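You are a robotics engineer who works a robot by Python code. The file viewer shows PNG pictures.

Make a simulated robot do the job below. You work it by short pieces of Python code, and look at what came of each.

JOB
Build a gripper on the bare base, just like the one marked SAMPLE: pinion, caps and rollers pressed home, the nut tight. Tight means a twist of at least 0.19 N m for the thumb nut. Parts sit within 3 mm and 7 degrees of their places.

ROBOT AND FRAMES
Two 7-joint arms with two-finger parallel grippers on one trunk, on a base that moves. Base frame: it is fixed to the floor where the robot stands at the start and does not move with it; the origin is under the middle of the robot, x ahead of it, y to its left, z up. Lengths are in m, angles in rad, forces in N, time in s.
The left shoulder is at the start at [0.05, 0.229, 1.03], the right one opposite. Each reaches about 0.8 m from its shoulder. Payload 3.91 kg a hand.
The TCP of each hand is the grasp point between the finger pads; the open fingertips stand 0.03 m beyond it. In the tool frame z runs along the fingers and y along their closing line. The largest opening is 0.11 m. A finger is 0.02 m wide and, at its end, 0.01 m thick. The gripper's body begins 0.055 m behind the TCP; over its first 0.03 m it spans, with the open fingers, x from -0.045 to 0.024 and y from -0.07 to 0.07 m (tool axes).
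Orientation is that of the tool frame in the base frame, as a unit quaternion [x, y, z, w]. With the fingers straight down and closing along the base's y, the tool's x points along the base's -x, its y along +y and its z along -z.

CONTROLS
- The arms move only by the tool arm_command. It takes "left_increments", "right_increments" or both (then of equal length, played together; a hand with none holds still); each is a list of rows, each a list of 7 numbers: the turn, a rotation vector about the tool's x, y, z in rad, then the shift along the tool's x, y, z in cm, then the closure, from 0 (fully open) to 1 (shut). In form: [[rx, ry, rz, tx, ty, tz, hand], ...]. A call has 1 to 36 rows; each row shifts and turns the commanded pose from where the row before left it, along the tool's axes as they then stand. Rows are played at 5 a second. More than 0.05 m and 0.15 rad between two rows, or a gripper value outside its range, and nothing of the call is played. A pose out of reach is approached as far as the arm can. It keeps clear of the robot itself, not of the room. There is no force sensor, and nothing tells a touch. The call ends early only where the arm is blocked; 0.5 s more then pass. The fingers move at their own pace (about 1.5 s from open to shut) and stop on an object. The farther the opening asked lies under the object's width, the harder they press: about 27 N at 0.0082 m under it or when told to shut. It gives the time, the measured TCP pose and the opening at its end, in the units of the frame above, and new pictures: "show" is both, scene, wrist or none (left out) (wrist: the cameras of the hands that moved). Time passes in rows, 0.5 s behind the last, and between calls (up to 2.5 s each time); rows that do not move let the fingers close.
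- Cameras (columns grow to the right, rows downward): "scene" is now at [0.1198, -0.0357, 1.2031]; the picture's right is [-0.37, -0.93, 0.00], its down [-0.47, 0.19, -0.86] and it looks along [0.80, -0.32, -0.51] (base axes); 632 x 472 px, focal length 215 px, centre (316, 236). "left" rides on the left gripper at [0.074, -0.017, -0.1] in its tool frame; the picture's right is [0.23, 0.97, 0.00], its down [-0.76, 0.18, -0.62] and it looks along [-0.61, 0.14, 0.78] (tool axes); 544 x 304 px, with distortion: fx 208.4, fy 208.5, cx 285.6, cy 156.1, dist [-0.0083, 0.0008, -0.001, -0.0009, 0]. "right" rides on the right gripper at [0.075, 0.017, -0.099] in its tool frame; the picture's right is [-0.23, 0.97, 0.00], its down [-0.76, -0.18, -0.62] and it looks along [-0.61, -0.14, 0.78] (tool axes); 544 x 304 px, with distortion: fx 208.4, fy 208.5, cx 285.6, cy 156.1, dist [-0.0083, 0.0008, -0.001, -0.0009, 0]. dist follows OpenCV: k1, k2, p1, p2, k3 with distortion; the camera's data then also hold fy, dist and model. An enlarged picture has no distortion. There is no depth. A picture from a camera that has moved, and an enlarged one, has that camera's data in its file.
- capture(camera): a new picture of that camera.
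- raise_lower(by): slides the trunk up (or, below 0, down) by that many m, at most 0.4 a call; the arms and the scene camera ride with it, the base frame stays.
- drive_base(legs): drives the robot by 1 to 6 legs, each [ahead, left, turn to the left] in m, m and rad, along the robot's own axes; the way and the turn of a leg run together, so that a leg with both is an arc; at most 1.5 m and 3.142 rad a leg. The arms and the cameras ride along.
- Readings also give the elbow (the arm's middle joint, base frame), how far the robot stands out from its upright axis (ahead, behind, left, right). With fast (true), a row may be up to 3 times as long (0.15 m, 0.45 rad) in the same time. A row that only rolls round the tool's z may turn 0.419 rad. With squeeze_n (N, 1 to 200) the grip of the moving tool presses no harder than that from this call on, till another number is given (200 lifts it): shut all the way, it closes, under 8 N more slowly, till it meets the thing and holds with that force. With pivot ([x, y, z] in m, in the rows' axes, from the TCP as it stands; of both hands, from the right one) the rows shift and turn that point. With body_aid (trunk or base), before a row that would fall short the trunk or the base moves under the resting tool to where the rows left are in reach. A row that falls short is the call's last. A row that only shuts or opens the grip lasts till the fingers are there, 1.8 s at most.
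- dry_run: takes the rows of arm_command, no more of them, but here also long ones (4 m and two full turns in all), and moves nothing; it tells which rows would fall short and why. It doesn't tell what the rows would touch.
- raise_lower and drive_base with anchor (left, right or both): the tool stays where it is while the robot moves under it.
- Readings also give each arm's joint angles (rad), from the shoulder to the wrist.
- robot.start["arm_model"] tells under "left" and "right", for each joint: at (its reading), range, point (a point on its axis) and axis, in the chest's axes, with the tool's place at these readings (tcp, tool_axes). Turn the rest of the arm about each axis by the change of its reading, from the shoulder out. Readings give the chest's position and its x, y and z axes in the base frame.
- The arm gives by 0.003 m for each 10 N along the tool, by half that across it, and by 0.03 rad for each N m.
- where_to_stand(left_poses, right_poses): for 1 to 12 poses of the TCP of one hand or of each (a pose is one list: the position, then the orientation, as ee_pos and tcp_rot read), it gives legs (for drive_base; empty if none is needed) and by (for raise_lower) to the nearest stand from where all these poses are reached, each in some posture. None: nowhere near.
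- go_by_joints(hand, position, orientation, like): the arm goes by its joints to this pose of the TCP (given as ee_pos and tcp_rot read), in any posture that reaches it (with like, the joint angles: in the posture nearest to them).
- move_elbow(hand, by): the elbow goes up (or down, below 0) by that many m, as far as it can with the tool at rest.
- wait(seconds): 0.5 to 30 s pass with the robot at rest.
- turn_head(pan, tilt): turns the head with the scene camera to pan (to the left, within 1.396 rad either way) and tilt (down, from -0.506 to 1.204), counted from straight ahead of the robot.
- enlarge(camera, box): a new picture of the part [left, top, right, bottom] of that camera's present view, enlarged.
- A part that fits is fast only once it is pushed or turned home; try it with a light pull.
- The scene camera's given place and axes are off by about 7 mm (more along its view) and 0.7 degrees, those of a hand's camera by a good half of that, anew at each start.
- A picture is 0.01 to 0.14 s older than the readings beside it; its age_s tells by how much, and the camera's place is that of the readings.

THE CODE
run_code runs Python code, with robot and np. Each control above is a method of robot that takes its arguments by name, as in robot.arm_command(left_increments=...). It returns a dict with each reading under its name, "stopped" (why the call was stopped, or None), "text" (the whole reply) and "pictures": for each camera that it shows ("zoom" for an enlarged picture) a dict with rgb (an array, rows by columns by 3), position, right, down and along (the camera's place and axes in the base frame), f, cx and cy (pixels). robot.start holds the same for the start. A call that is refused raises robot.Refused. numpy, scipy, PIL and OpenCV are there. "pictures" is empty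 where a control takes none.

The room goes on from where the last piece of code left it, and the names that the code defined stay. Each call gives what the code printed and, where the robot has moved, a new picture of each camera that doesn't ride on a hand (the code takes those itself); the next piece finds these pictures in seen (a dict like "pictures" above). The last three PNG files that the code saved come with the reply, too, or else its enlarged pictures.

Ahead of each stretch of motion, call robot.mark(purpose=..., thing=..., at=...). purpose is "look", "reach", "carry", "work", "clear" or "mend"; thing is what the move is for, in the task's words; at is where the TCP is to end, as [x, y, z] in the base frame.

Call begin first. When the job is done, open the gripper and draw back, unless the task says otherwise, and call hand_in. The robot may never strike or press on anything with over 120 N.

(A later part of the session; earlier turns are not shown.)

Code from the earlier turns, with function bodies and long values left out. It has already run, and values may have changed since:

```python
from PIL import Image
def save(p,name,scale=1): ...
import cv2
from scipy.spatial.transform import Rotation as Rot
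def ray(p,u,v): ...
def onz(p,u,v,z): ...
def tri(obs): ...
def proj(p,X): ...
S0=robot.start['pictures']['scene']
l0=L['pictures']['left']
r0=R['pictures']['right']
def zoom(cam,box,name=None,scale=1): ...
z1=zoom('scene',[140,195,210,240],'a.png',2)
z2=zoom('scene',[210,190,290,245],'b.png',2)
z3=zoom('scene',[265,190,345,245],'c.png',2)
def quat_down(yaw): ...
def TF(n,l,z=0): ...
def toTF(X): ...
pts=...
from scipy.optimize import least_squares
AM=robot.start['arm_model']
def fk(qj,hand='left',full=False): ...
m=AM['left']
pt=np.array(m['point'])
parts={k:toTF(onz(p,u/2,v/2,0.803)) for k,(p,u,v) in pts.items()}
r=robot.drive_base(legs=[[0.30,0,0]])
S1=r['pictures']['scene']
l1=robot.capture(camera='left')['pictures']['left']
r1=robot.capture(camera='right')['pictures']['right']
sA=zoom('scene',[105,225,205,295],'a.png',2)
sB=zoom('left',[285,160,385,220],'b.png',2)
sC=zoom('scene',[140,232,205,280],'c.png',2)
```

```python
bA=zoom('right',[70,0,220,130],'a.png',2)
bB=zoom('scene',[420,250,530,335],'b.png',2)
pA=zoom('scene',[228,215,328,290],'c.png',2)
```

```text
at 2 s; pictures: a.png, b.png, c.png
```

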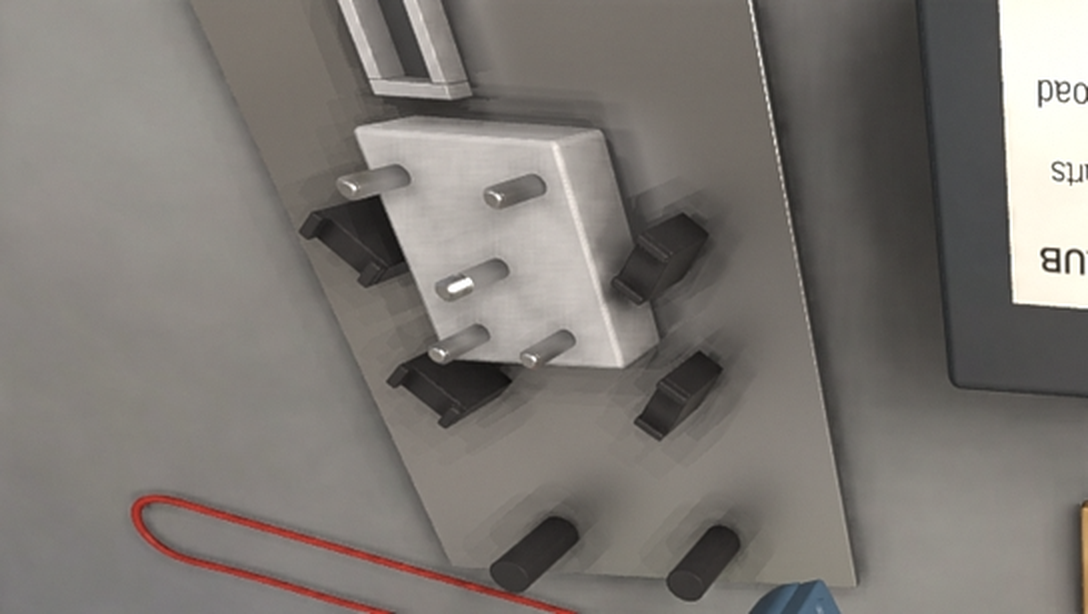

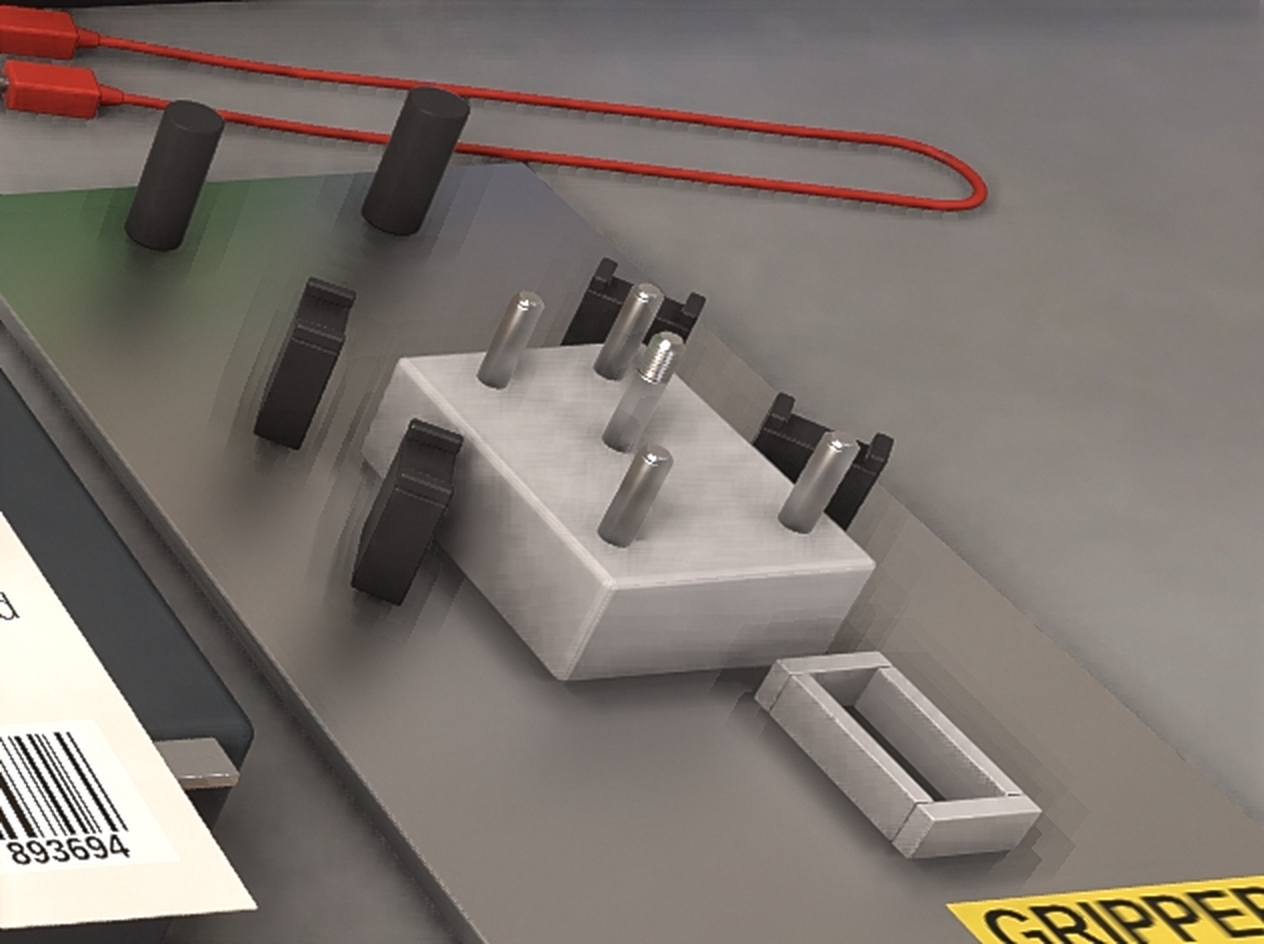

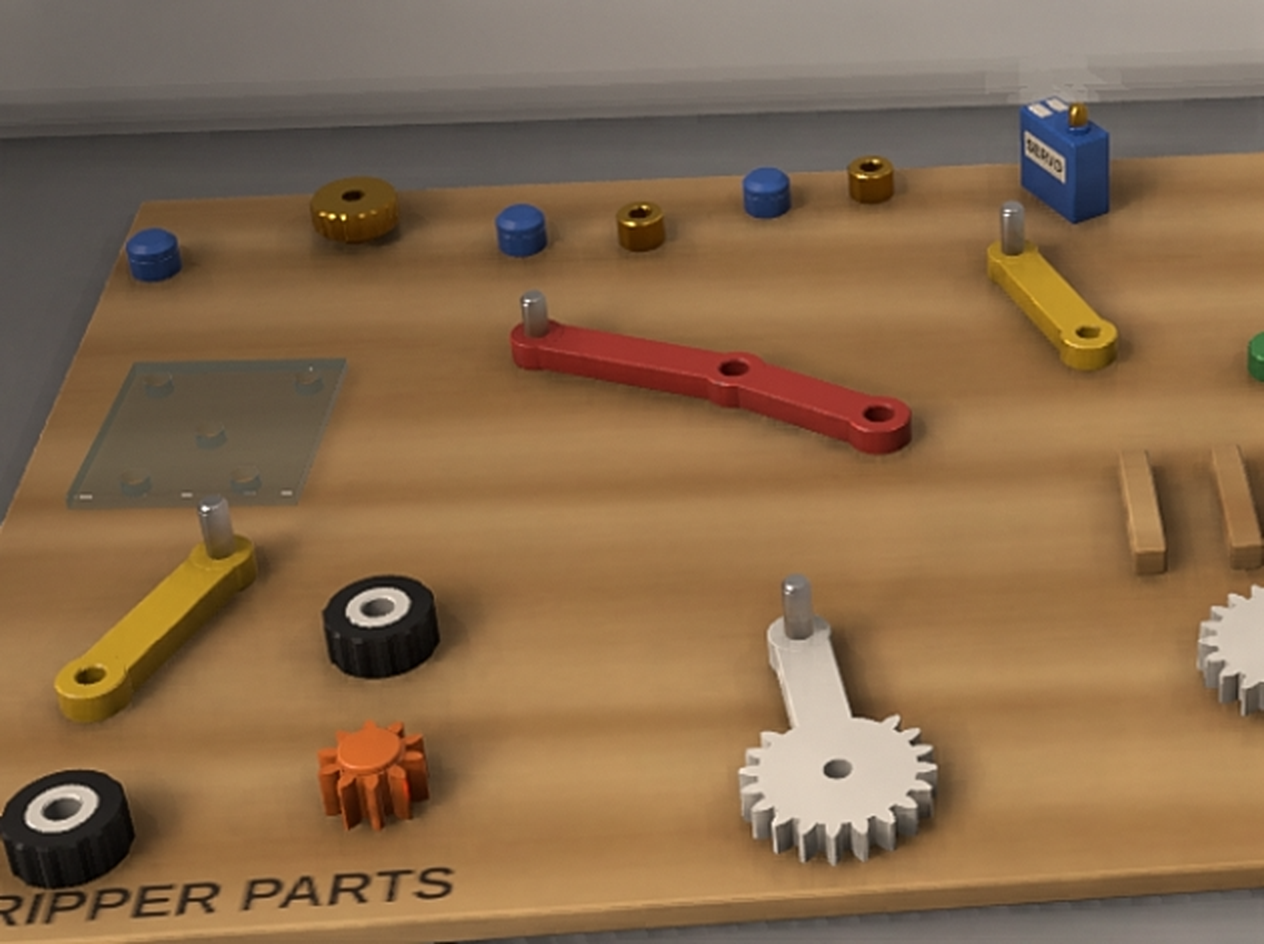

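```python
gA=zoom('left',[90,55,160,100],'a.png',2)
gB=zoom('left',[165,68,235,113],'b.png',2)
sD=zoom('left',[292,175,352,213],'c.png',2)
```

```text
at 2 s; pictures: a.png, b.png, c.png
```

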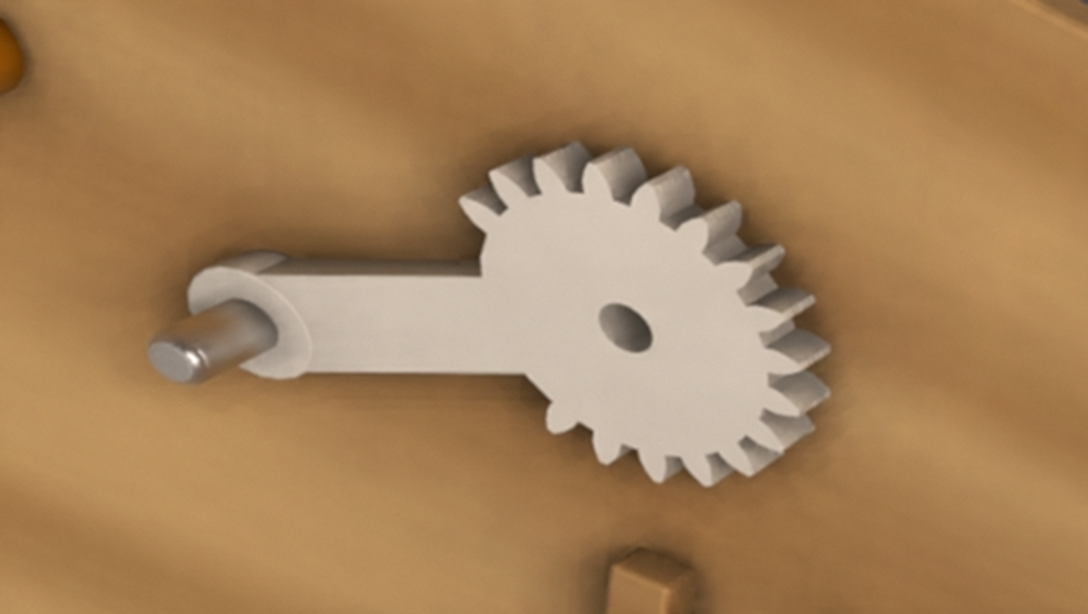

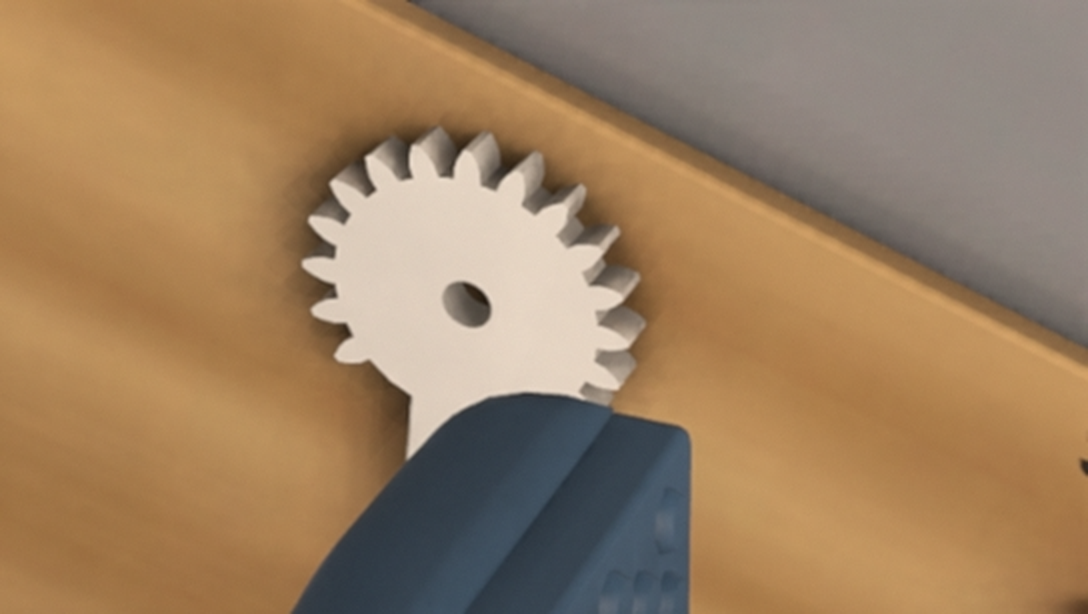

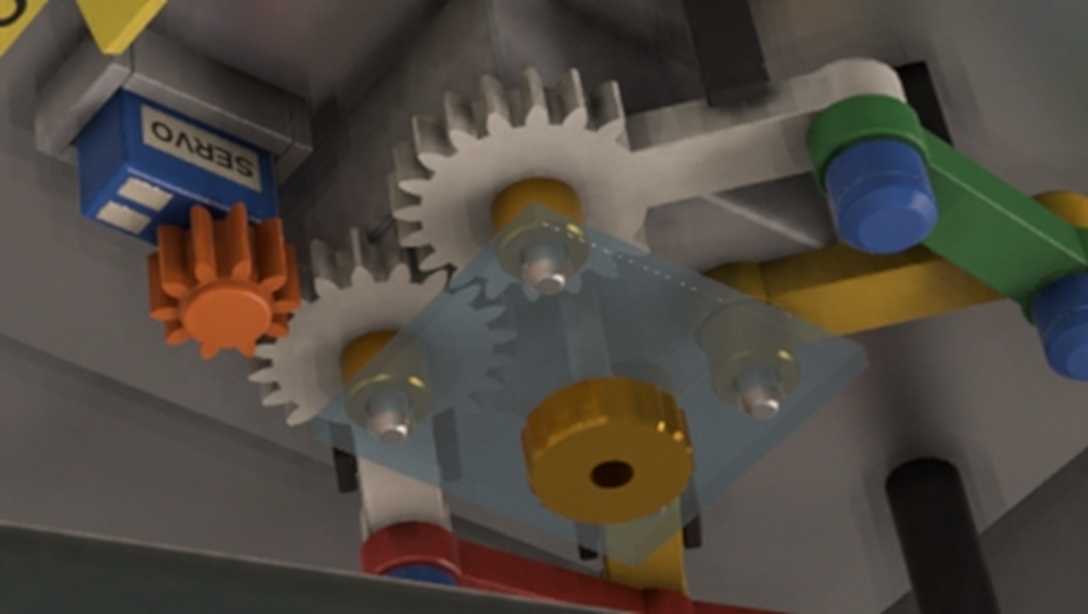

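```python
def h(p,u,v,s=2): return (p,(u+0.5)/s-0.5,(v+0.5)/s-0.5)
print('gear1 hole',tri([h(pA,838,768),h(gB,467,304)]))
print('gear2 hole',tri([h(z3,528,551),h(gA,626,328)]))
print('gear1 hole',tri([h(z2,968,635),h(pA,838,768),h(gB,467,304)]))
print('sample nut hole',tri([h(sC,477,286),h(sD,611,473)]))
print('sample pinion',tri([h(sC,970,316),h(sD,226,318)]))
print('sample pin gg',tri([h(sC,612,426),h(sD,547,280)]))
print('sample pin gr',tri([h(sC,745,274),h(sD,391,430)]))
print('sample pin yg',tri([h(sC,305,413),h(sD,761,405)]))
print('sample roller g',tri([h(sA,150,436),h(sB,877,499)]))
for nm,a,b in [('GL',(657,455),(495,197)),('GR',(842,441),(347,186)),('YL',(529,299),(531,357)),('YR',(648,292),(438,353)),('postL',(193,117),(688,582)),('postR',(438,104),(510,574))]:
    print(nm,tri([h(bB,*a),h(bA,*b)]))
```

```text
gear1 hole (array([ 0.871 , -0.1468,  0.8032]), [np.float64(8.723694479957925e-05), np.float64(8.723694479963988e-05)])
gear2 hole (array([ 0.8725, -0.2578,  0.8084]), [np.float64(0.002500460786664422), np.float64(0.0025004607866642176)])
gear1 hole (array([ 0.8692, -0.1455,  0.8057]), [np.float64(0.001172282599563611), np.float64(0.001070583211422925), np.float64(0.0006569278948928582)])
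sample nut hole (array([1.0844, 0.1935, 0.8535]), [np.float64(0.004854700283059117), np.float64(0.0048547002830590805)])
sample pinion (array([1.0914, 0.1325, 0.8279]), [np.float64(0.003915440680557333), np.float64(0.003915440680557373)])
sample pin gg (array([1.056 , 0.1745, 0.8408]), [np.float64(0.004498884468324369), np.float64(0.004498884468324279)])
sample pin gr (array([1.1008, 0.1633, 0.838 ]), [np.float64(0.0042124676925795355), np.float64(0.004212467692579628)])
sample pin yg (array([1.074 , 0.2175, 0.843 ]), [np.float64(0.004973649005596803), np.float64(0.004973649005596744)])
sample roller g (array([1.0774, 0.3092, 0.8515]), [np.float64(0.006049945462695766), np.float64(0.006049945462695788)])
GL (array([ 0.6083, -0.4932,  0.8632]), [np.float64(0.006569345591134412), np.float64(0.00656934559113429)])
GR (array([ 0.5967, -0.5296,  0.8653]), [np.float64(0.00725963677043784), np.float64(0.0072596367704376805)])
YL (array([ 0.6501, -0.5124,  0.8626]), [np.float64(0.006661118522836929), np.float64(0.006661118522836658)])
YR (array([ 0.6425, -0.5392,  0.8627]), [np.float64(0.007153151277459479), np.float64(0.00715315127745947)])
postL (array([ 0.7433, -0.5251,  0.8406]), [np.float64(0.0063367943465461865), np.float64(0.006336794346546259)])
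postR (array([ 0.724 , -0.5874,  0.8423]), [np.float64(0.007479824071518031), np.float64(0.00747982407151816)])
at 2 s; pictures: none, as the robot has not moved
```

```python
from PIL import ImageDraw
def projN(p,X):
    d=np.asarray(X,float)-p['position']; z=d@p['along']
    x=(d@p['right'])/z; y=(d@p['down'])/z
    if p.get('dist') is not None:
        k1,k2,p1,p2,k3=p['dist']; r2=x*x+y*y; s=1+k1*r2+k2*r2**2+k3*r2**3
        x,y=x*s+2*p1*x*y+p2*(r2+2*x*x), y*s+p1*(r2+2*y*y)+2*p2*x*y
    return np.stack([p['cx']+p['f']*x,p['cy']+p.get('fy',p['f'])*y],-1)
def ortho(p,c,half=0.04,px=800,yaw=0.0,grid=0.01,name=None,ret=False):
    # top view centred on c; picture up = direction yaw, picture left = yaw+90deg
    c=np.array(c,float); up=np.array([np.cos(yaw),np.sin(yaw),0]); rt=np.array([np.sin(yaw),-np.cos(yaw),0])
    g=(np.arange(px)+0.5-px/2)*(2*half/px)
    X=c+g[None,:,None]*rt-g[:,None,None]*up
    uv=projN(p,X).astype(np.float32)
    im=cv2.remap(p['rgb'],uv[...,0],uv[...,1],cv2.INTER_CUBIC)
    raw=im.copy(); im=Image.fromarray(im)
    if grid:
        d=ImageDraw.Draw(im,'RGBA'); n=int(half/grid+1e-6)
        for i in range(-n,n+1):
            t=px/2+i*grid*px/(2*half)
            col=(255,0,0,130) if i==0 else (0,255,255,70)
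            d.line([(t,0),(t,px)],fill=col); d.line([(0,t),(px,t)],fill=col)
    if name: im.save(name)
    return raw if ret else im
def side(ims,name):
    W=sum(i.width for i in ims);H=max(i.height for i in ims);o=Image.new('RGB',(W,H));x=0
    for i in ims:o.paste(i,(x,0));x+=i.width
    o.save(name)
c2=onz(*h(gA,626,328),0.806); c1=onz(*h(gB,467,304),0.806)
p2=onz(*h(gA,250,316),0.806); y2=np.arctan2(*(p2-c2)[1::-1]); print(c2,p2,np.linalg.norm(p2-c2),y2)
c1s=onz(*h(pA,838,768),0.806); p1s=onz(*h(pA,799,630),0.806); y1=np.arctan2(*(p1s-c1s)[1::-1]); print(c1,c1s,np.linalg.norm(p1s-c1s),y1)
side([ortho(gA,c2,0.06,700,y2),ortho(gB,c1,0.06,700,y1)],'a.png')
side([ortho(gA,c2,0.028,700,y2),ortho(gB,c1,0.028,700,y1)],'b.png')
cs=onz(*h(sD,520,200),0.832)
side([ortho(sD,cs,0.07,900,0)],'c.png')
```

```text
[ 0.8744 -0.2623  0.806 ] [ 0.8846 -0.3129  0.806 ] 0.051550807382374636 -1.372161213424066
[ 0.8696 -0.1459  0.806 ] [ 0.8677 -0.1459  0.806 ] 0.050432627482903815 -0.10484259296764364
at 2 s; pictures: a.png, b.png, c.png
```

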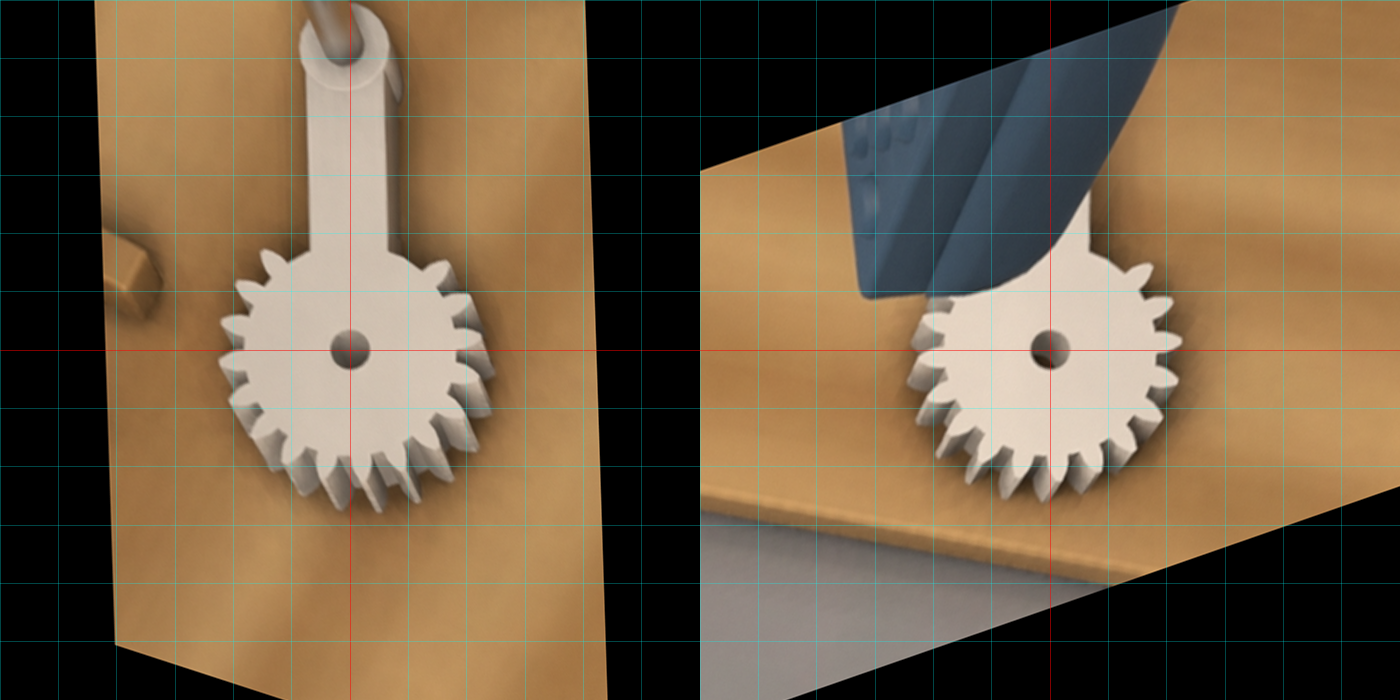

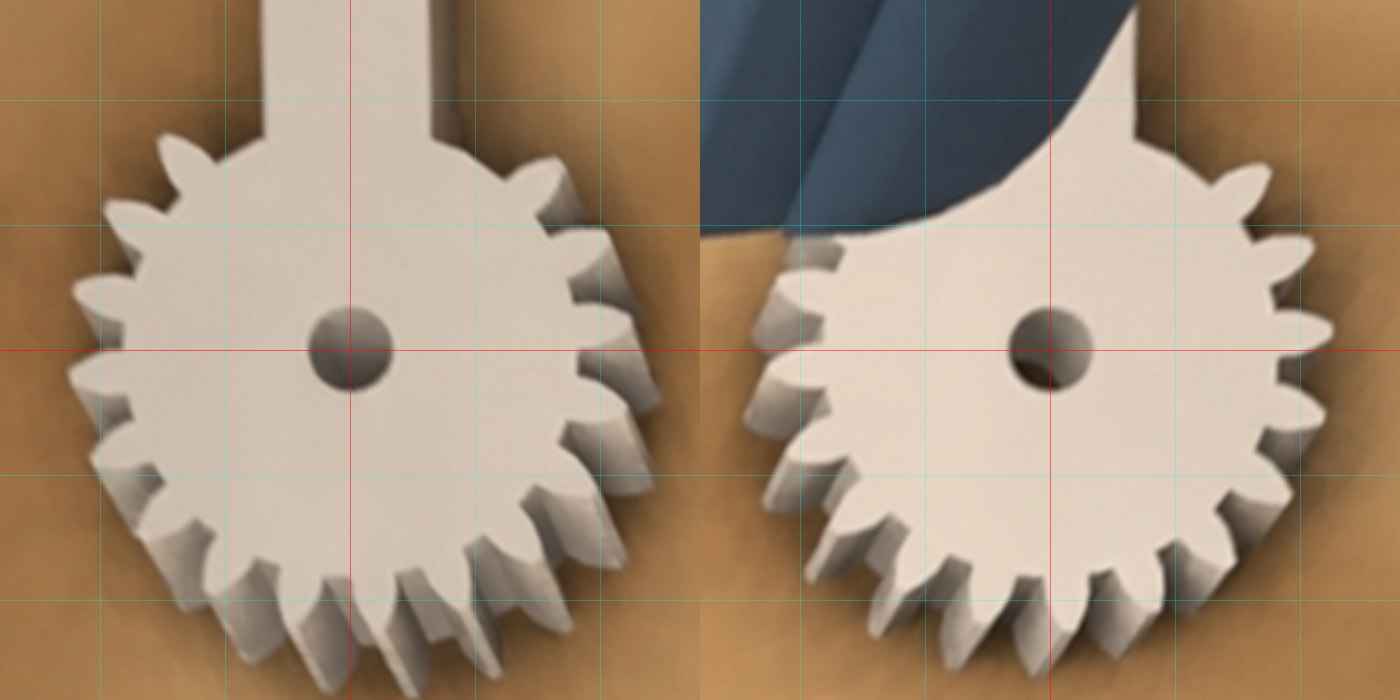

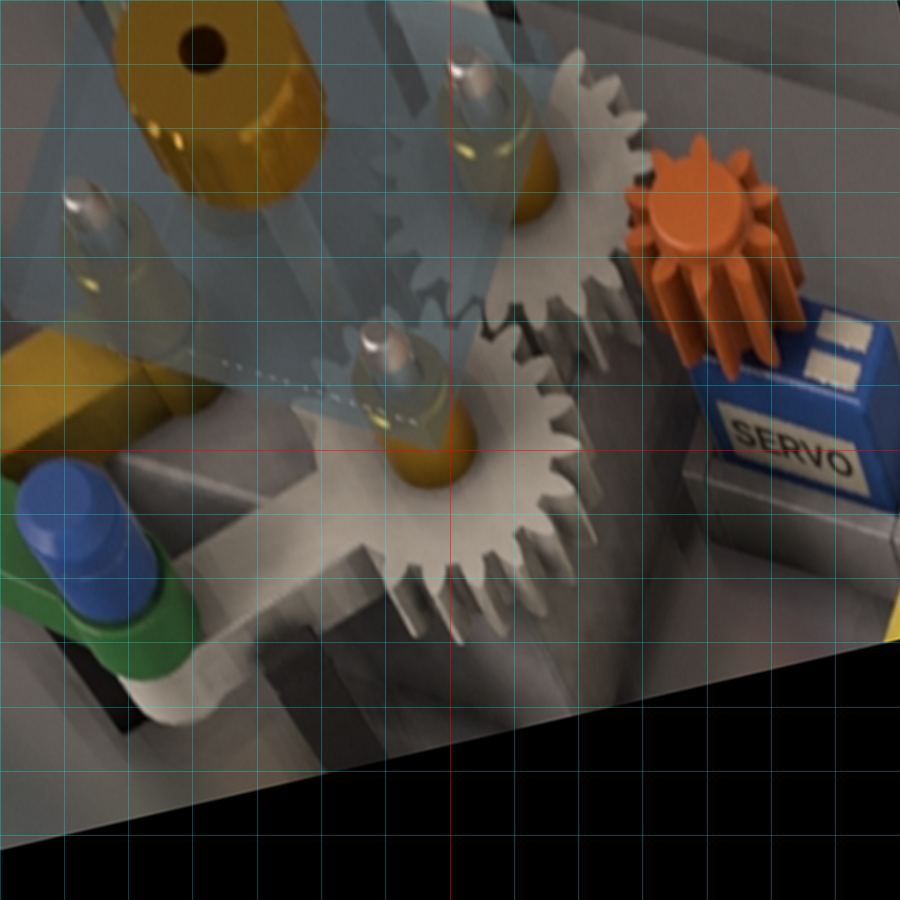

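```python
pB=zoom('scene',[295,215,395,290])
lA=zoom('left',[20,10,170,95]); lB=zoom('left',[40,85,190,170]); lC=zoom('left',[180,95,310,205]); lD=zoom('left',[215,100,305,165])
rA=zoom('right',[250,95,400,185]); rB=zoom('right',[90,10,190,80]); rC=zoom('right',[100,65,200,135])
bC=zoom('scene',[455,280,550,350]); bD=zoom('scene',[440,262,510,315])
robot.mark(purpose='look',thing='gap between the robot and the bench',at=[0.7527,0.009,1.106])
r=robot.turn_head(pan=0.8,tilt=0.85); S2=r['pictures']['scene']; print({k:v for k,v in S2.items() if k!='rgb'})
save(S2,'a.png',2); save(pB,'b.png',2); save(lC,'c.png',2)
```

```text
{'position': array([0.389 , 0.0604, 1.1741]), 'right': array([ 0.7189, -0.6951,  0.    ]), 'down': array([-0.5221, -0.54  , -0.6602]), 'along': array([ 0.4589,  0.4746, -0.7511]), 'f': 215.1, 'cx': 316.0, 'cy': 236.0, 'age_s': 0.047}
at 4 s; pictures: scene, a.png, b.png, c.png
```

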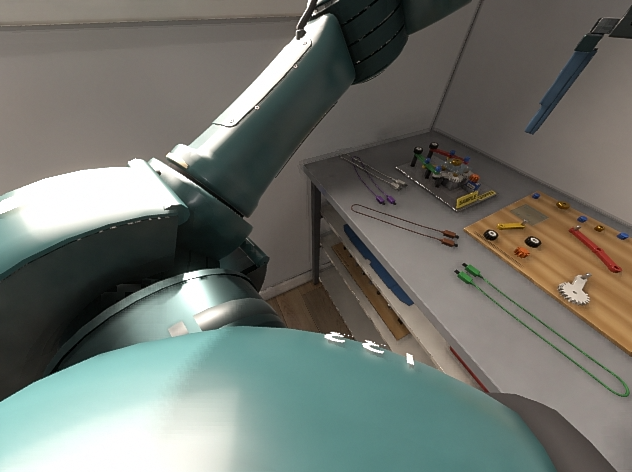

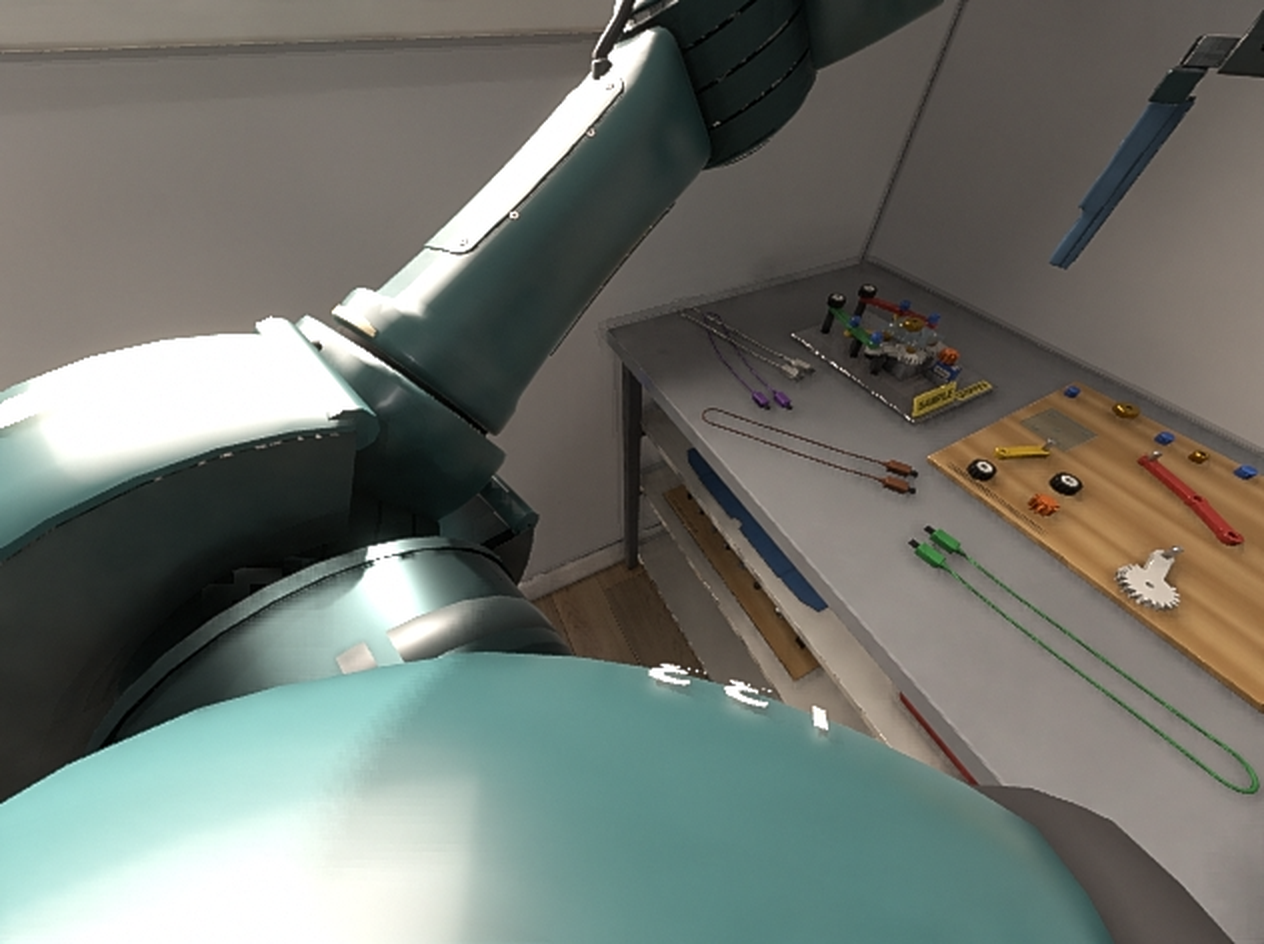

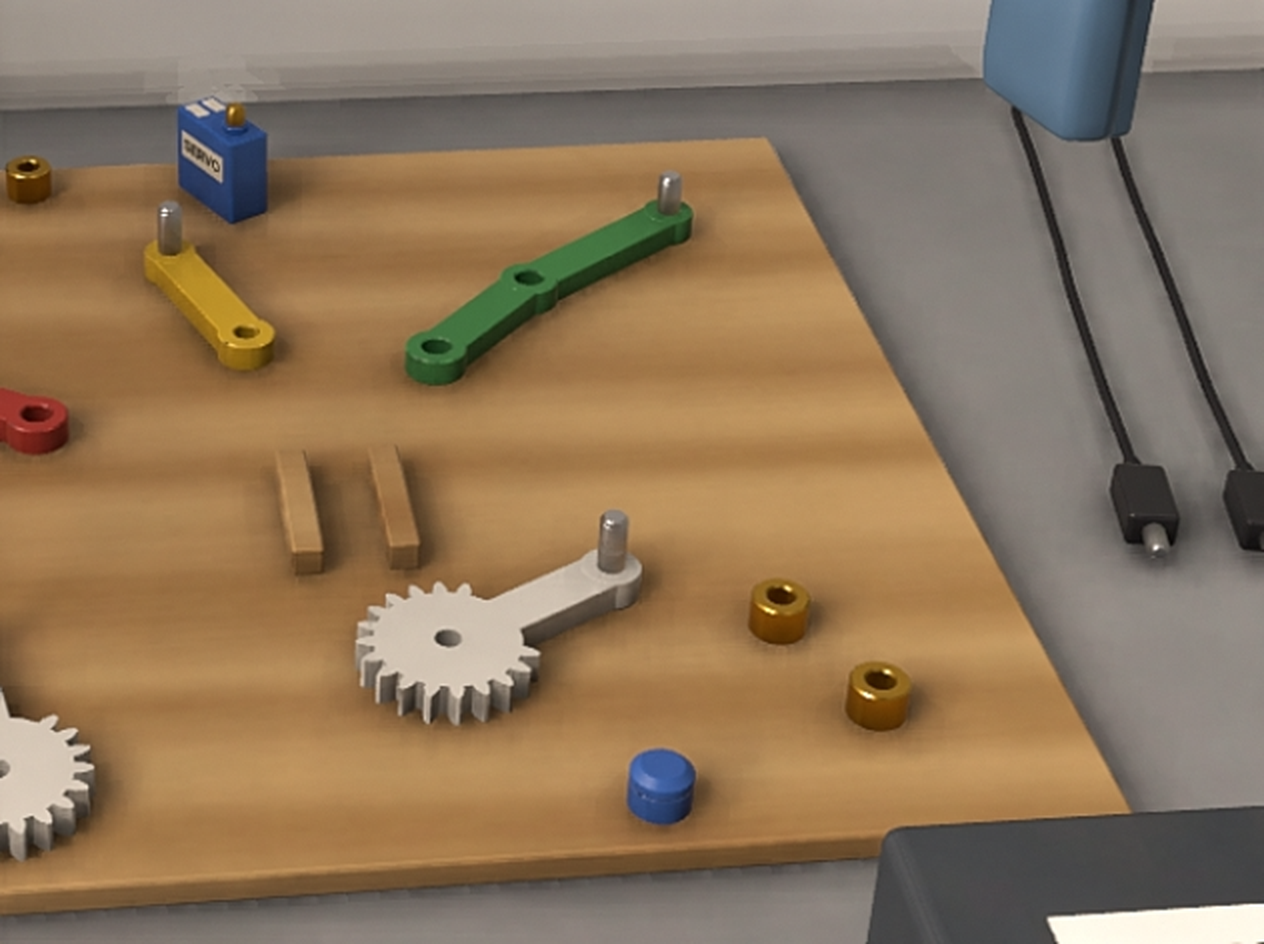

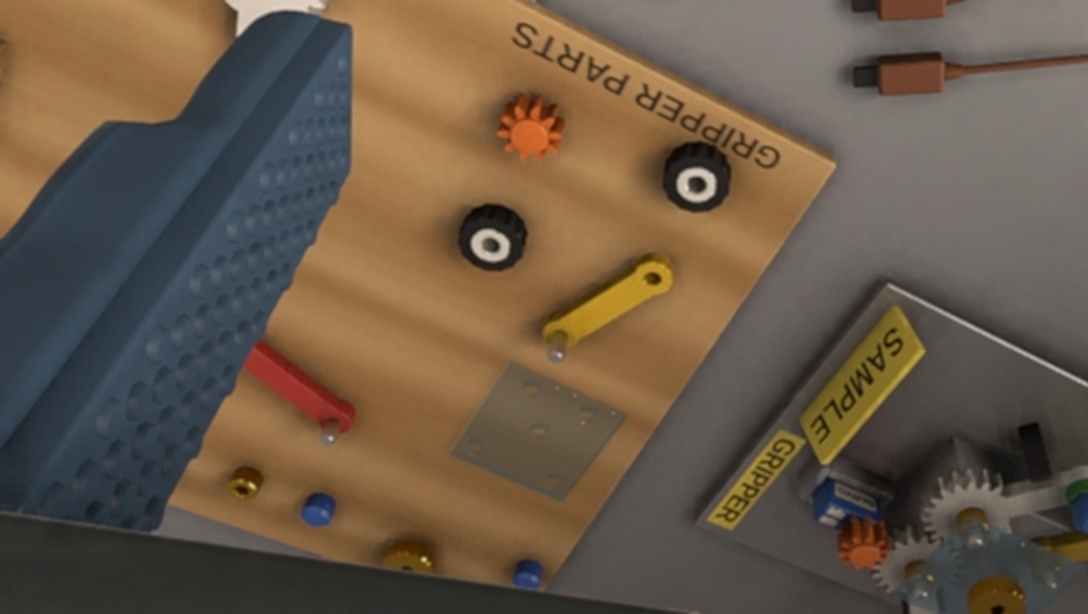

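```python
save(lA,'a.png',2); save(lB,'b.png',2); save(rA,'c.png',2)
```

```text
at 4 s; pictures: a.png, b.png, c.png
```

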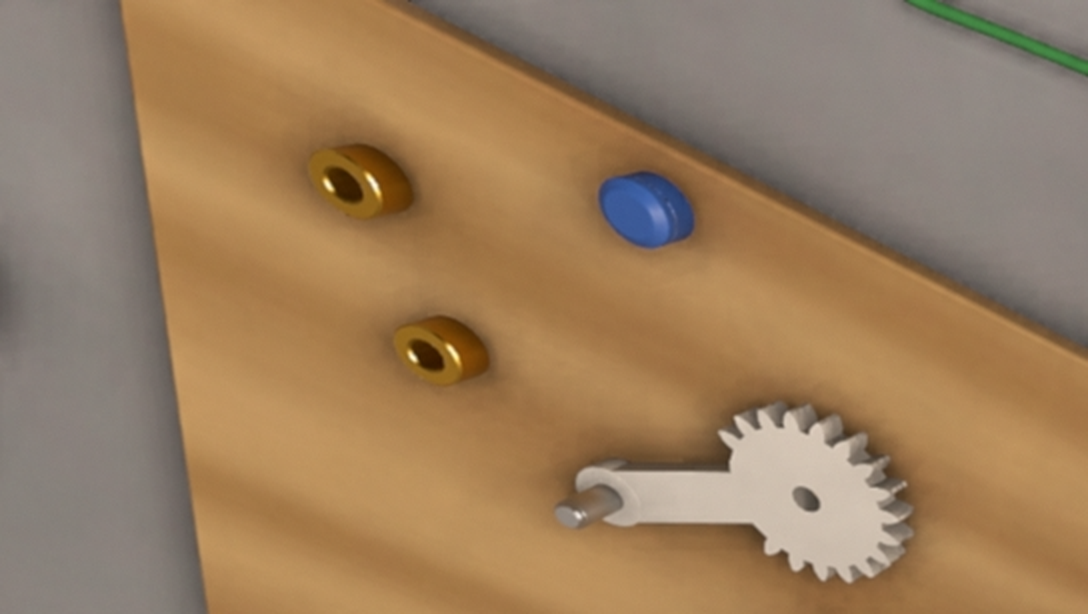

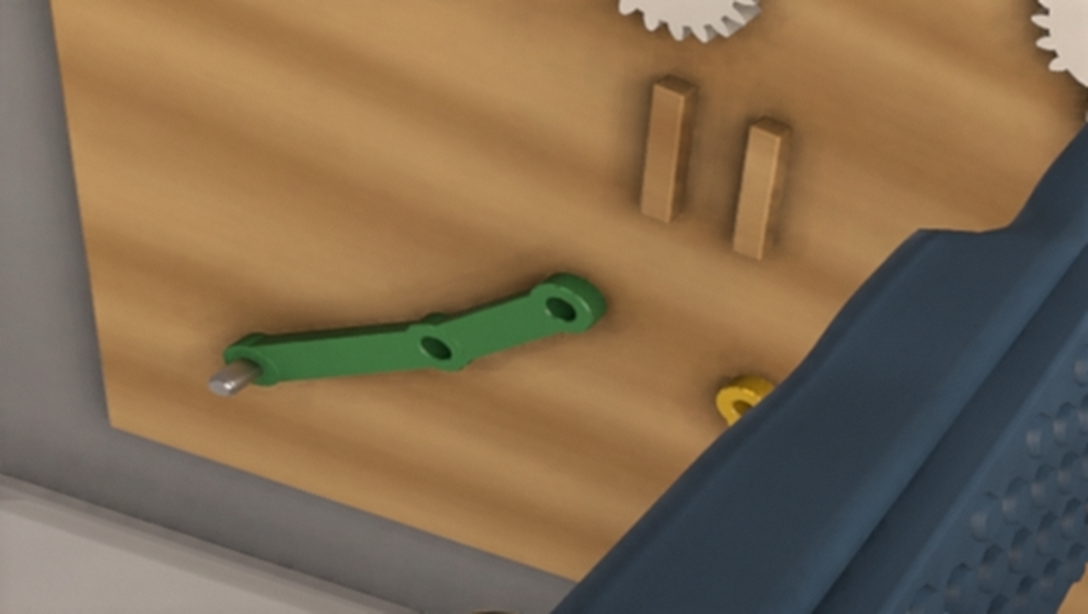

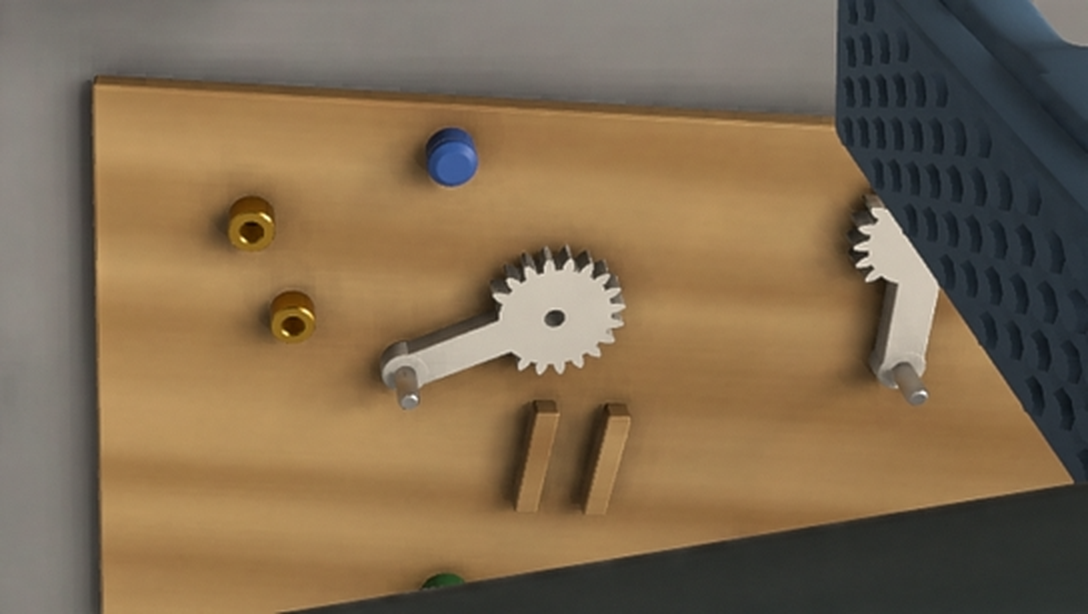

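```python
for p in (S0,S1,S2,z1,z2,z3,sA,sC,bB,pA,pB,bC,bD): p['cam']='scene'
for p in (l0,l1,sB,sD,gA,gB,lA,lB,lC,lD): p['cam']='left'
for p in (r0,r1,bA,rA,rB,rC): p['cam']='right'
OBS=[]  # (name, picture, u, v, sigma_px)
def ob(name,p,u,v,s=2,sig=0.7): OBS.append((name,p,(u+0.5)/s-0.5,(v+0.5)/s-0.5,sig))
D={'gear1':[(z2,968,635),(pA,838,768),(gB,467,304)],
'gear1pin':[(z2,944,496),(pA,795,581),(rA,917,396)],
'gear2':[(z3,528,551),(pB,447,637),(gA,626,328),(rA,555,318)],
'gear2pin':[(z3,690,454),(pB,614,517),(gA,172,362),(rA,409,401)],
'roller1':[(z2,272,655),(pA,62,808),(lC,696,184)],
'roller2':[(z2,565,526),(pA,378,606),(lC,490,244)],
'pinion':[(z2,548,617),(pA,368,745),(lC,530,135)],
'yel1':[(z2,300,577),(pA,90,676),(lC,653,277)],
'yel1pin':[(z2,418,445),(pA,211,501),(lC,556,355)],
'redpin':[(z2,733,303),(pA,532,296),(lC,329,438)],
'redmid':[(z2,920,366),(pA,733,368)],'redend':[(z2,1051,398),(pA,877,414)],
'cap1':[(z2,374,270),(pA,153,237),(lC,527,578)],
'cap2':[(z2,733,251),(pA,520,213),(lC,317,515)],
'cap3':[(z2,975,224),(pA,766,177)],
'cap4':[(z3,694,629),(pB,661,763),(lA,629,211),(rA,452,165)],
'sp1':[(z2,848,249),(pA,639,211),(lC,243,489)],
'sp2':[(z2,1078,215),(pA,870,165)],
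'sp3':[(z3,839,520),(pB,781,594),(lA,424,355),(rA,293,325)],
'sp4':[(pB,880,679),(lA,342,184),(rA,251,231)],
'grnend':[(z3,570,350),(pB,436,346),(lB,560,309)],
'grnmid':[(z3,674,299),(pB,528,277),(lB,435,348)],
'grnpin':[(z3,824,215),(pB,669,176),(lB,221,386)],
'yel2':[(z3,394,341),(pB,247,332)],'yel2pin':[(z3,331,236),(pB,168,206)],
'servoshaft':[(z3,404,149),(pB,235,105)],
'bd_fl':[(z2,54,765),(lC,835,165)],'bd_br':[(z3,946,203),(pB,767,138),(lB,110,427)],
's_nut':[(z1,690,296),(sC,477,286),(sD,611,473)],'s_pinion':[(z1,1014,344),(sC,970,316),(sD,226,318)],
's_GL':[(z1,785,383),(sC,612,426),(sD,547,280)],'s_GR':[(z1,865,309),(sC,745,274),(sD,391,430)],'s_YL':[(z1,576,375),(sC,305,413),(sD,761,405)],
's_rollL':[(z1,87,405),(sA,150,436),(sB,877,499)],
's_capGL':[(z1,536,445),(sC,218,569),(sD,888,221)],'s_capYL':[(sA,375,477),(sB,756,372)],
'GL':[(bB,657,455),(bA,495,197)],'GR':[(bB,842,441),(bA,347,186)],'YL':[(bB,529,299),(bA,531,357)],'YR':[(bB,648,292),(bA,438,353)],'postL':[(bB,193,117),(bA,688,582)],'postR':[(bB,438,104),(bA,510,574)]}
for k,v in D.items():
    for p,u,w in v: ob(k,p,u,w)
from scipy.sparse import lil_matrix
CAL={c:np.zeros(6) for c in ('scene','left','right')}; PN={}; PT={}
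def key(p): return (p['cam'],)+tuple(np.round(p['position'],4))+tuple(np.round(p['along'],4))
def Rof(p):
    M=np.stack([p['right'],p['down'],p['along']],1); U,_,Vt=np.linalg.svd(M); return U@Vt
def corr(p,cal=None,pn=None):
    cal=CAL[p['cam']] if cal is None else cal
    pn=PN.get(key(p),np.zeros(6)) if pn is None else pn
    R0=Rof(p); Rn=Rot.from_rotvec(pn[3:]).as_matrix()@R0
    Rc=Rn@Rot.from_rotvec(cal[3:]).as_matrix()
    o=dict(p); o['position']=np.array(p['position'])+pn[:3]+Rn@cal[:3]; o['right'],o['down'],o['along']=Rc.T
    return o
EXTRA=[] # functions of PT-dict giving weighted residuals
def BA(verbose=True,sp=0.0006,sr=0.0015):
    names=sorted({o[0] for o in OBS}); keys=sorted({key(o[1]) for o in OBS}); cams=['scene','left','right']
    for n in names:
        if n not in PT:
            oo=[(corr(o[1]),o[2],o[3]) for o in OBS if o[0]==n]
            PT[n]=tri(oo)[0] if len({key(o[0]) for o in oo})>1 else onz(*oo[0],0.81)
    x0=np.concatenate([CAL[c] for c in cams]+[PN.get(k,np.zeros(6)) for k in keys]+[PT[n] for n in names])
    ni={n:i for i,n in enumerate(names)}; ki={k:i for i,k in enumerate(keys)}; o1=18; o2=18+6*len(keys)
    P0=np.array([o[1]['position'] for o in OBS]); R0=np.array([Rof(o[1]) for o in OBS])
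    ci=np.array([cams.index(o[1]['cam']) for o in OBS]); kk=np.array([ki[key(o[1])] for o in OBS]); nn=np.array([ni[o[0]] for o in OBS])
    xy=[]
    for o in OBS:
        _,d=ray(o[1],o[2],o[3]); d=np.linalg.solve(np.stack([o[1]['right'],o[1]['down'],o[1]['along']],1),d); xy.append(d[:2]/d[2])
    xy=np.array(xy); w=np.array([min(o[1]['f'],1400)/o[4] for o in OBS])
    pri=np.concatenate([[.004,.004,.007,.008,.008,.008]]+[[.0025,.0025,.004,.005,.005,.005]]*2+[[sp]*3+[sr]*3]*len(keys))
    def f(x):
        cal=x[:18].reshape(3,6); pn=x[o1:o2].reshape(-1,6); X=x[o2:].reshape(-1,3)
        Rn=Rot.from_rotvec(pn[:,3:]).as_matrix()[kk]@R0; Rc=Rn@Rot.from_rotvec(cal[:,3:]).as_matrix()[ci]
        C=P0+pn[kk,:3]+np.einsum('nij,nj->ni',Rn,cal[ci,:3])
        d=np.einsum('nji,nj->ni',Rc,X[nn]-C)
        res=[((d[:,:2]/d[:,2:]-xy)*w[:,None]).ravel(),x[:o2]/pri]
        if EXTRA:
            pt={n:X[i] for n,i in ni.items()}; pt['_cal']=cal
            res+= [np.atleast_1d(e(pt)) for e in EXTRA]
        return np.concatenate(res)
    s=least_squares(f,x0,x_scale=0.001,loss='soft_l1',f_scale=2.0,max_nfev=40); x=s.x
    for i,c in enumerate(cams): CAL[c]=x[6*i:6*i+6]
    for k,i in ki.items(): PN[k]=x[o1+6*i:o1+6*i+6]
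    for n,i in ni.items(): PT[n]=x[o2+3*i:o2+3*i+3]
    cov=np.linalg.pinv(s.jac.T@s.jac); sd=np.sqrt(np.diag(cov))
    rr=f(x)[:2*len(OBS)].reshape(-1,2)
    if verbose:
        print('rms',np.sqrt((rr**2).mean()))
        for i,c in enumerate(cams): print(c,CAL[c]*1000,'sd',sd[6*i:6*i+6]*1000)
        for o,r_ in zip(OBS,rr):
            if np.abs(r_).max()>2.5: print('  big',o[0],o[1]['cam'],round(o[2]),round(o[3]),r_)
    return {n:sd[o2+3*i:o2+3*i+3] for n,i in ni.items()}
def same(ns,s=0.0002): return lambda pt:(np.array([pt[n][2] for n in ns])-np.mean([pt[n][2] for n in ns]))/s
EXTRA+=[same(['gear1','gear2','yel1','yel2','redmid','redend','grnend','grnmid'],0.0004),same(['cap1','cap2','cap3','cap4'],0.0004),same(['sp1','sp2','sp3','sp4']),same(['roller1','roller2']),same(['GL','GR','YL','YR','s_GL','s_GR','s_YL'],0.0004),same(['postL','postR']),same(['gear1pin','gear2pin','yel1pin','yel2pin'],0.0004)]
sd=BA()
for n in PT: print(n,PT[n],toTF(PT[n])[:2],sd[n]*1000)
```

```text
rms 0.5399373526722673
scene [ -3.7318  -4.5311 -14.1481  -2.7803   5.9416   2.7368] sd [2.3102 2.5096 2.896  2.3562 2.7515 1.9672]
left [-1.8582 -5.1208  1.0626  0.9051  4.2846  1.943 ] sd [2.0591 2.5311 2.7574 2.8212 2.7961 2.9408]
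right [ 1.3737  1.7292  1.4475  1.5474  7.0097 -0.1989] sd [2.062  2.2589 2.7862 4.1598 3.7777 3.2334]
GL [ 0.607  -0.4972  0.8601] [ 0.7277 -0.2935] [2.794  2.6581 2.8348]
GR [ 0.5955 -0.5363  0.8602] [ 0.7284 -0.3342] [2.8401 2.827  2.8364]
YL [ 0.6494 -0.516   0.8604] [ 0.7738 -0.2987] [2.8309 2.7681 2.8439]
YR [ 0.6417 -0.5435  0.8602] [ 0.7746 -0.3272] [2.8589 2.887  2.8426]
bd_br [ 1.0676 -0.4627  0.8062] [ 1.1571 -0.1231] [3.6427 2.9834 3.0581]
bd_fl [0.891  0.0684 0.8067] [0.83   0.3311] [3.0439 2.3217 2.9026]
cap1 [ 1.1494 -0.0223  0.8186] [1.1037 0.3217] [3.8816 2.5794 2.8626]
cap2 [ 1.1248 -0.1247  0.8186] [1.1107 0.2166] [3.7018 2.5371 2.86  ]
cap3 [ 1.12   -0.1984  0.8185] [1.1282 0.1448] [3.8474 2.5902 2.863 ]
cap4 [ 0.8022 -0.2767  0.8184] [ 0.8482 -0.0247] [2.7988 2.2036 2.8101]
gear1 [ 0.8593 -0.1418  0.8149] [0.8625 0.1211] [2.8193 2.1633 2.8197]
gear1pin [ 0.9087 -0.1473  0.8295] [0.9112 0.1305] [2.9339 2.2372 2.8271]
gear2 [ 0.8638 -0.2537  0.8149] [0.9002 0.0156] [2.8573 2.235  2.8169]
gear2pin [ 0.8749 -0.3028  0.8293] [ 0.9254 -0.028 ] [2.8917 2.2941 2.8117]
grnend [ 0.9809 -0.305   0.815 ] [1.0272 0.0016] [3.1569 2.4782 2.8437]
grnmid [ 1.0044 -0.3452  0.8151] [ 1.0616 -0.0298] [3.25   2.5805 2.8468]
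grnpin [ 1.0234 -0.4009  0.8269] [ 1.0964 -0.0773] [3.3795 2.7256 2.9651]
pinion [ 0.8972 -0.0466  0.8208] [0.8702 0.2232] [3.0402 2.2178 2.9258]
postL [ 0.7403 -0.5222  0.8447] [ 0.8624 -0.2776] [3.0386 3.0576 3.0575]
postR [ 0.7215 -0.586   0.8446] [ 0.8635 -0.344 ] [3.0881 3.4053 3.0601]
redend [ 0.9895 -0.1922  0.815 ] [1.0018 0.1118] [3.21   2.369  2.8456]
redmid [ 1.0254 -0.1625  0.815 ] [1.0272 0.1508] [3.3081 2.4016 2.8465]
redpin [ 1.0626 -0.1166  0.8271] [1.049  0.2058] [3.6224 2.4372 3.0175]
roller1 [0.904  0.0171 0.819 ] [0.8577 0.286 ] [2.9737 2.2609 2.8525]
roller2 [ 0.9494 -0.0565  0.819 ] [0.923  0.2294] [3.0648 2.2766 2.8544]
s_GL [1.0293 0.167  0.8601] [0.9326 0.4665] [3.3069 2.5896 2.8271]
s_GR [1.068  0.1547 0.8601] [0.9732 0.4664] [3.4153 2.6172 2.8322]
s_YL [1.0492 0.2093 0.8603] [0.939  0.5129] [3.4088 2.7032 2.8306]
s_capGL [1.0007 0.2085 0.8654] [0.8929 0.4976] [3.297  2.6307 2.8563]
s_capYL [1.0189 0.2493 0.8662] [0.8981 0.542 ] [3.6056 2.8401 2.9978]
s_nut [1.0559 0.1848 0.8726] [0.9526 0.4914] [3.4677 2.6634 2.8752]
s_pinion [1.0593 0.1258 0.8502] [0.9735 0.4361] [3.4227 2.5656 2.8988]
s_rollL [1.0575 0.3003 0.8652] [0.9197 0.6022] [3.6142 2.9107 2.8992]
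servoshaft [ 1.0851 -0.2864  0.8429] [1.1211 0.0504] [5.0481 2.8593 3.3621]
sp1 [ 1.1163 -0.1583  0.8169] [1.1127 0.182 ] [3.6103 2.5247 2.8296]
sp2 [ 1.1187 -0.2308  0.8169] [1.1366 0.1135] [3.7457 2.6006 2.8295]
sp3 [ 0.8469 -0.3337  0.8169] [ 0.9078 -0.0658] [2.9041 2.3069 2.8207]
sp4 [ 0.8112 -0.3383  0.8168] [ 0.8752 -0.0809] [2.8513 2.2819 2.823 ]
yel1 [0.9533 0.0089 0.815 ] [0.9072 0.2929] [3.0386 2.3156 2.8356]
yel1pin [ 0.9916 -0.0246  0.8294] [0.9538 0.2724] [3.1484 2.3363 2.8357]
yel2 [ 1.0064 -0.2592  0.815 ] [1.0379 0.0529] [3.3082 2.4667 2.8462]
yel2pin [ 1.0574 -0.2548  0.8294] [1.0852 0.0723] [3.5323 2.5427 2.845 ]
at 4 s; pictures: none, as the robot has not moved
```

```python
def OZ(p,u,v,z,s=2): return onz(corr(p),(u+0.5)/s-0.5,(v+0.5)/s-0.5,z)
for z in (0.80,):
    print('wall',[toTF(OZ(*a,z)) for a in [(lB,0,473),(lB,430,614),(pA,0,138),(pA,1264,95),(pB,0,110),(pB,1264,70),(sA,320,84)]])
print('front edge',[toTF(OZ(*a,0.80)) for a in [(S1,0,810),(S1,960,748),(l1,705,0),(l1,1020,272),(r0,0,222),(r0,730,275)]])
print('cover corners lC',[toTF(OZ(lC,*a,0.810)) for a in [(512,364),(627,413),(565,499),(453,454)]])
print('cover corners pA',[toTF(OZ(pA,*a,0.810)) for a in [(299,494),(66,499),(136,361),(347,358)]])
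print('nut',toTF(tri([h(corr(pA),353,195),h(corr(lC),409,566)])[0]))
print('box',[toTF(tri([h(corr(S1),*a),h(corr(r1),*b)])[0]) for a,b in [((733,563),(622,172)),((833,558),(463,162))]])
zs=zoom('scene',[400,130,500,210],'a.png',2); zs['cam']='scene'
save(S1,'b.png',2)
```

```text
wall [array([ 1.2067, -0.1612,  0.8   ]), array([ 1.2071, -0.0365,  0.8   ]), array([1.208 , 0.3967, 0.8   ]), array([ 1.2067, -0.0176,  0.8   ]), array([1.2067, 0.123 , 0.8   ]), array([ 1.2031, -0.3071,  0.8   ]), array([1.2089, 0.7762, 0.8   ])]
front edge [array([0.6028, 0.5963, 0.8   ]), array([ 0.5873, -0.2161,  0.8   ]), array([0.6041, 0.2887, 0.8   ]), array([0.6068, 0.7762, 0.8   ]), array([ 0.6009, -0.7382,  0.8   ]), array([0.6066, 0.0091, 0.8   ])]
cover corners lC [array([0.9833, 0.262 , 0.81  ]), array([0.9838, 0.3179, 0.81  ]), array([1.0488, 0.3168, 0.81  ]), array([1.0476, 0.2595, 0.81  ])]
cover corners pA [array([0.9837, 0.2598, 0.81  ]), array([0.9861, 0.3188, 0.81  ]), array([1.0513, 0.316 , 0.81  ]), array([1.0484, 0.2582, 0.81  ])]
nut [1.1159 0.2658 0.8242]
box [array([ 0.7639, -0.0465,  0.8741]), array([ 0.7656, -0.1646,  0.8725])]
at 4 s; pictures: a.png, b.png
```

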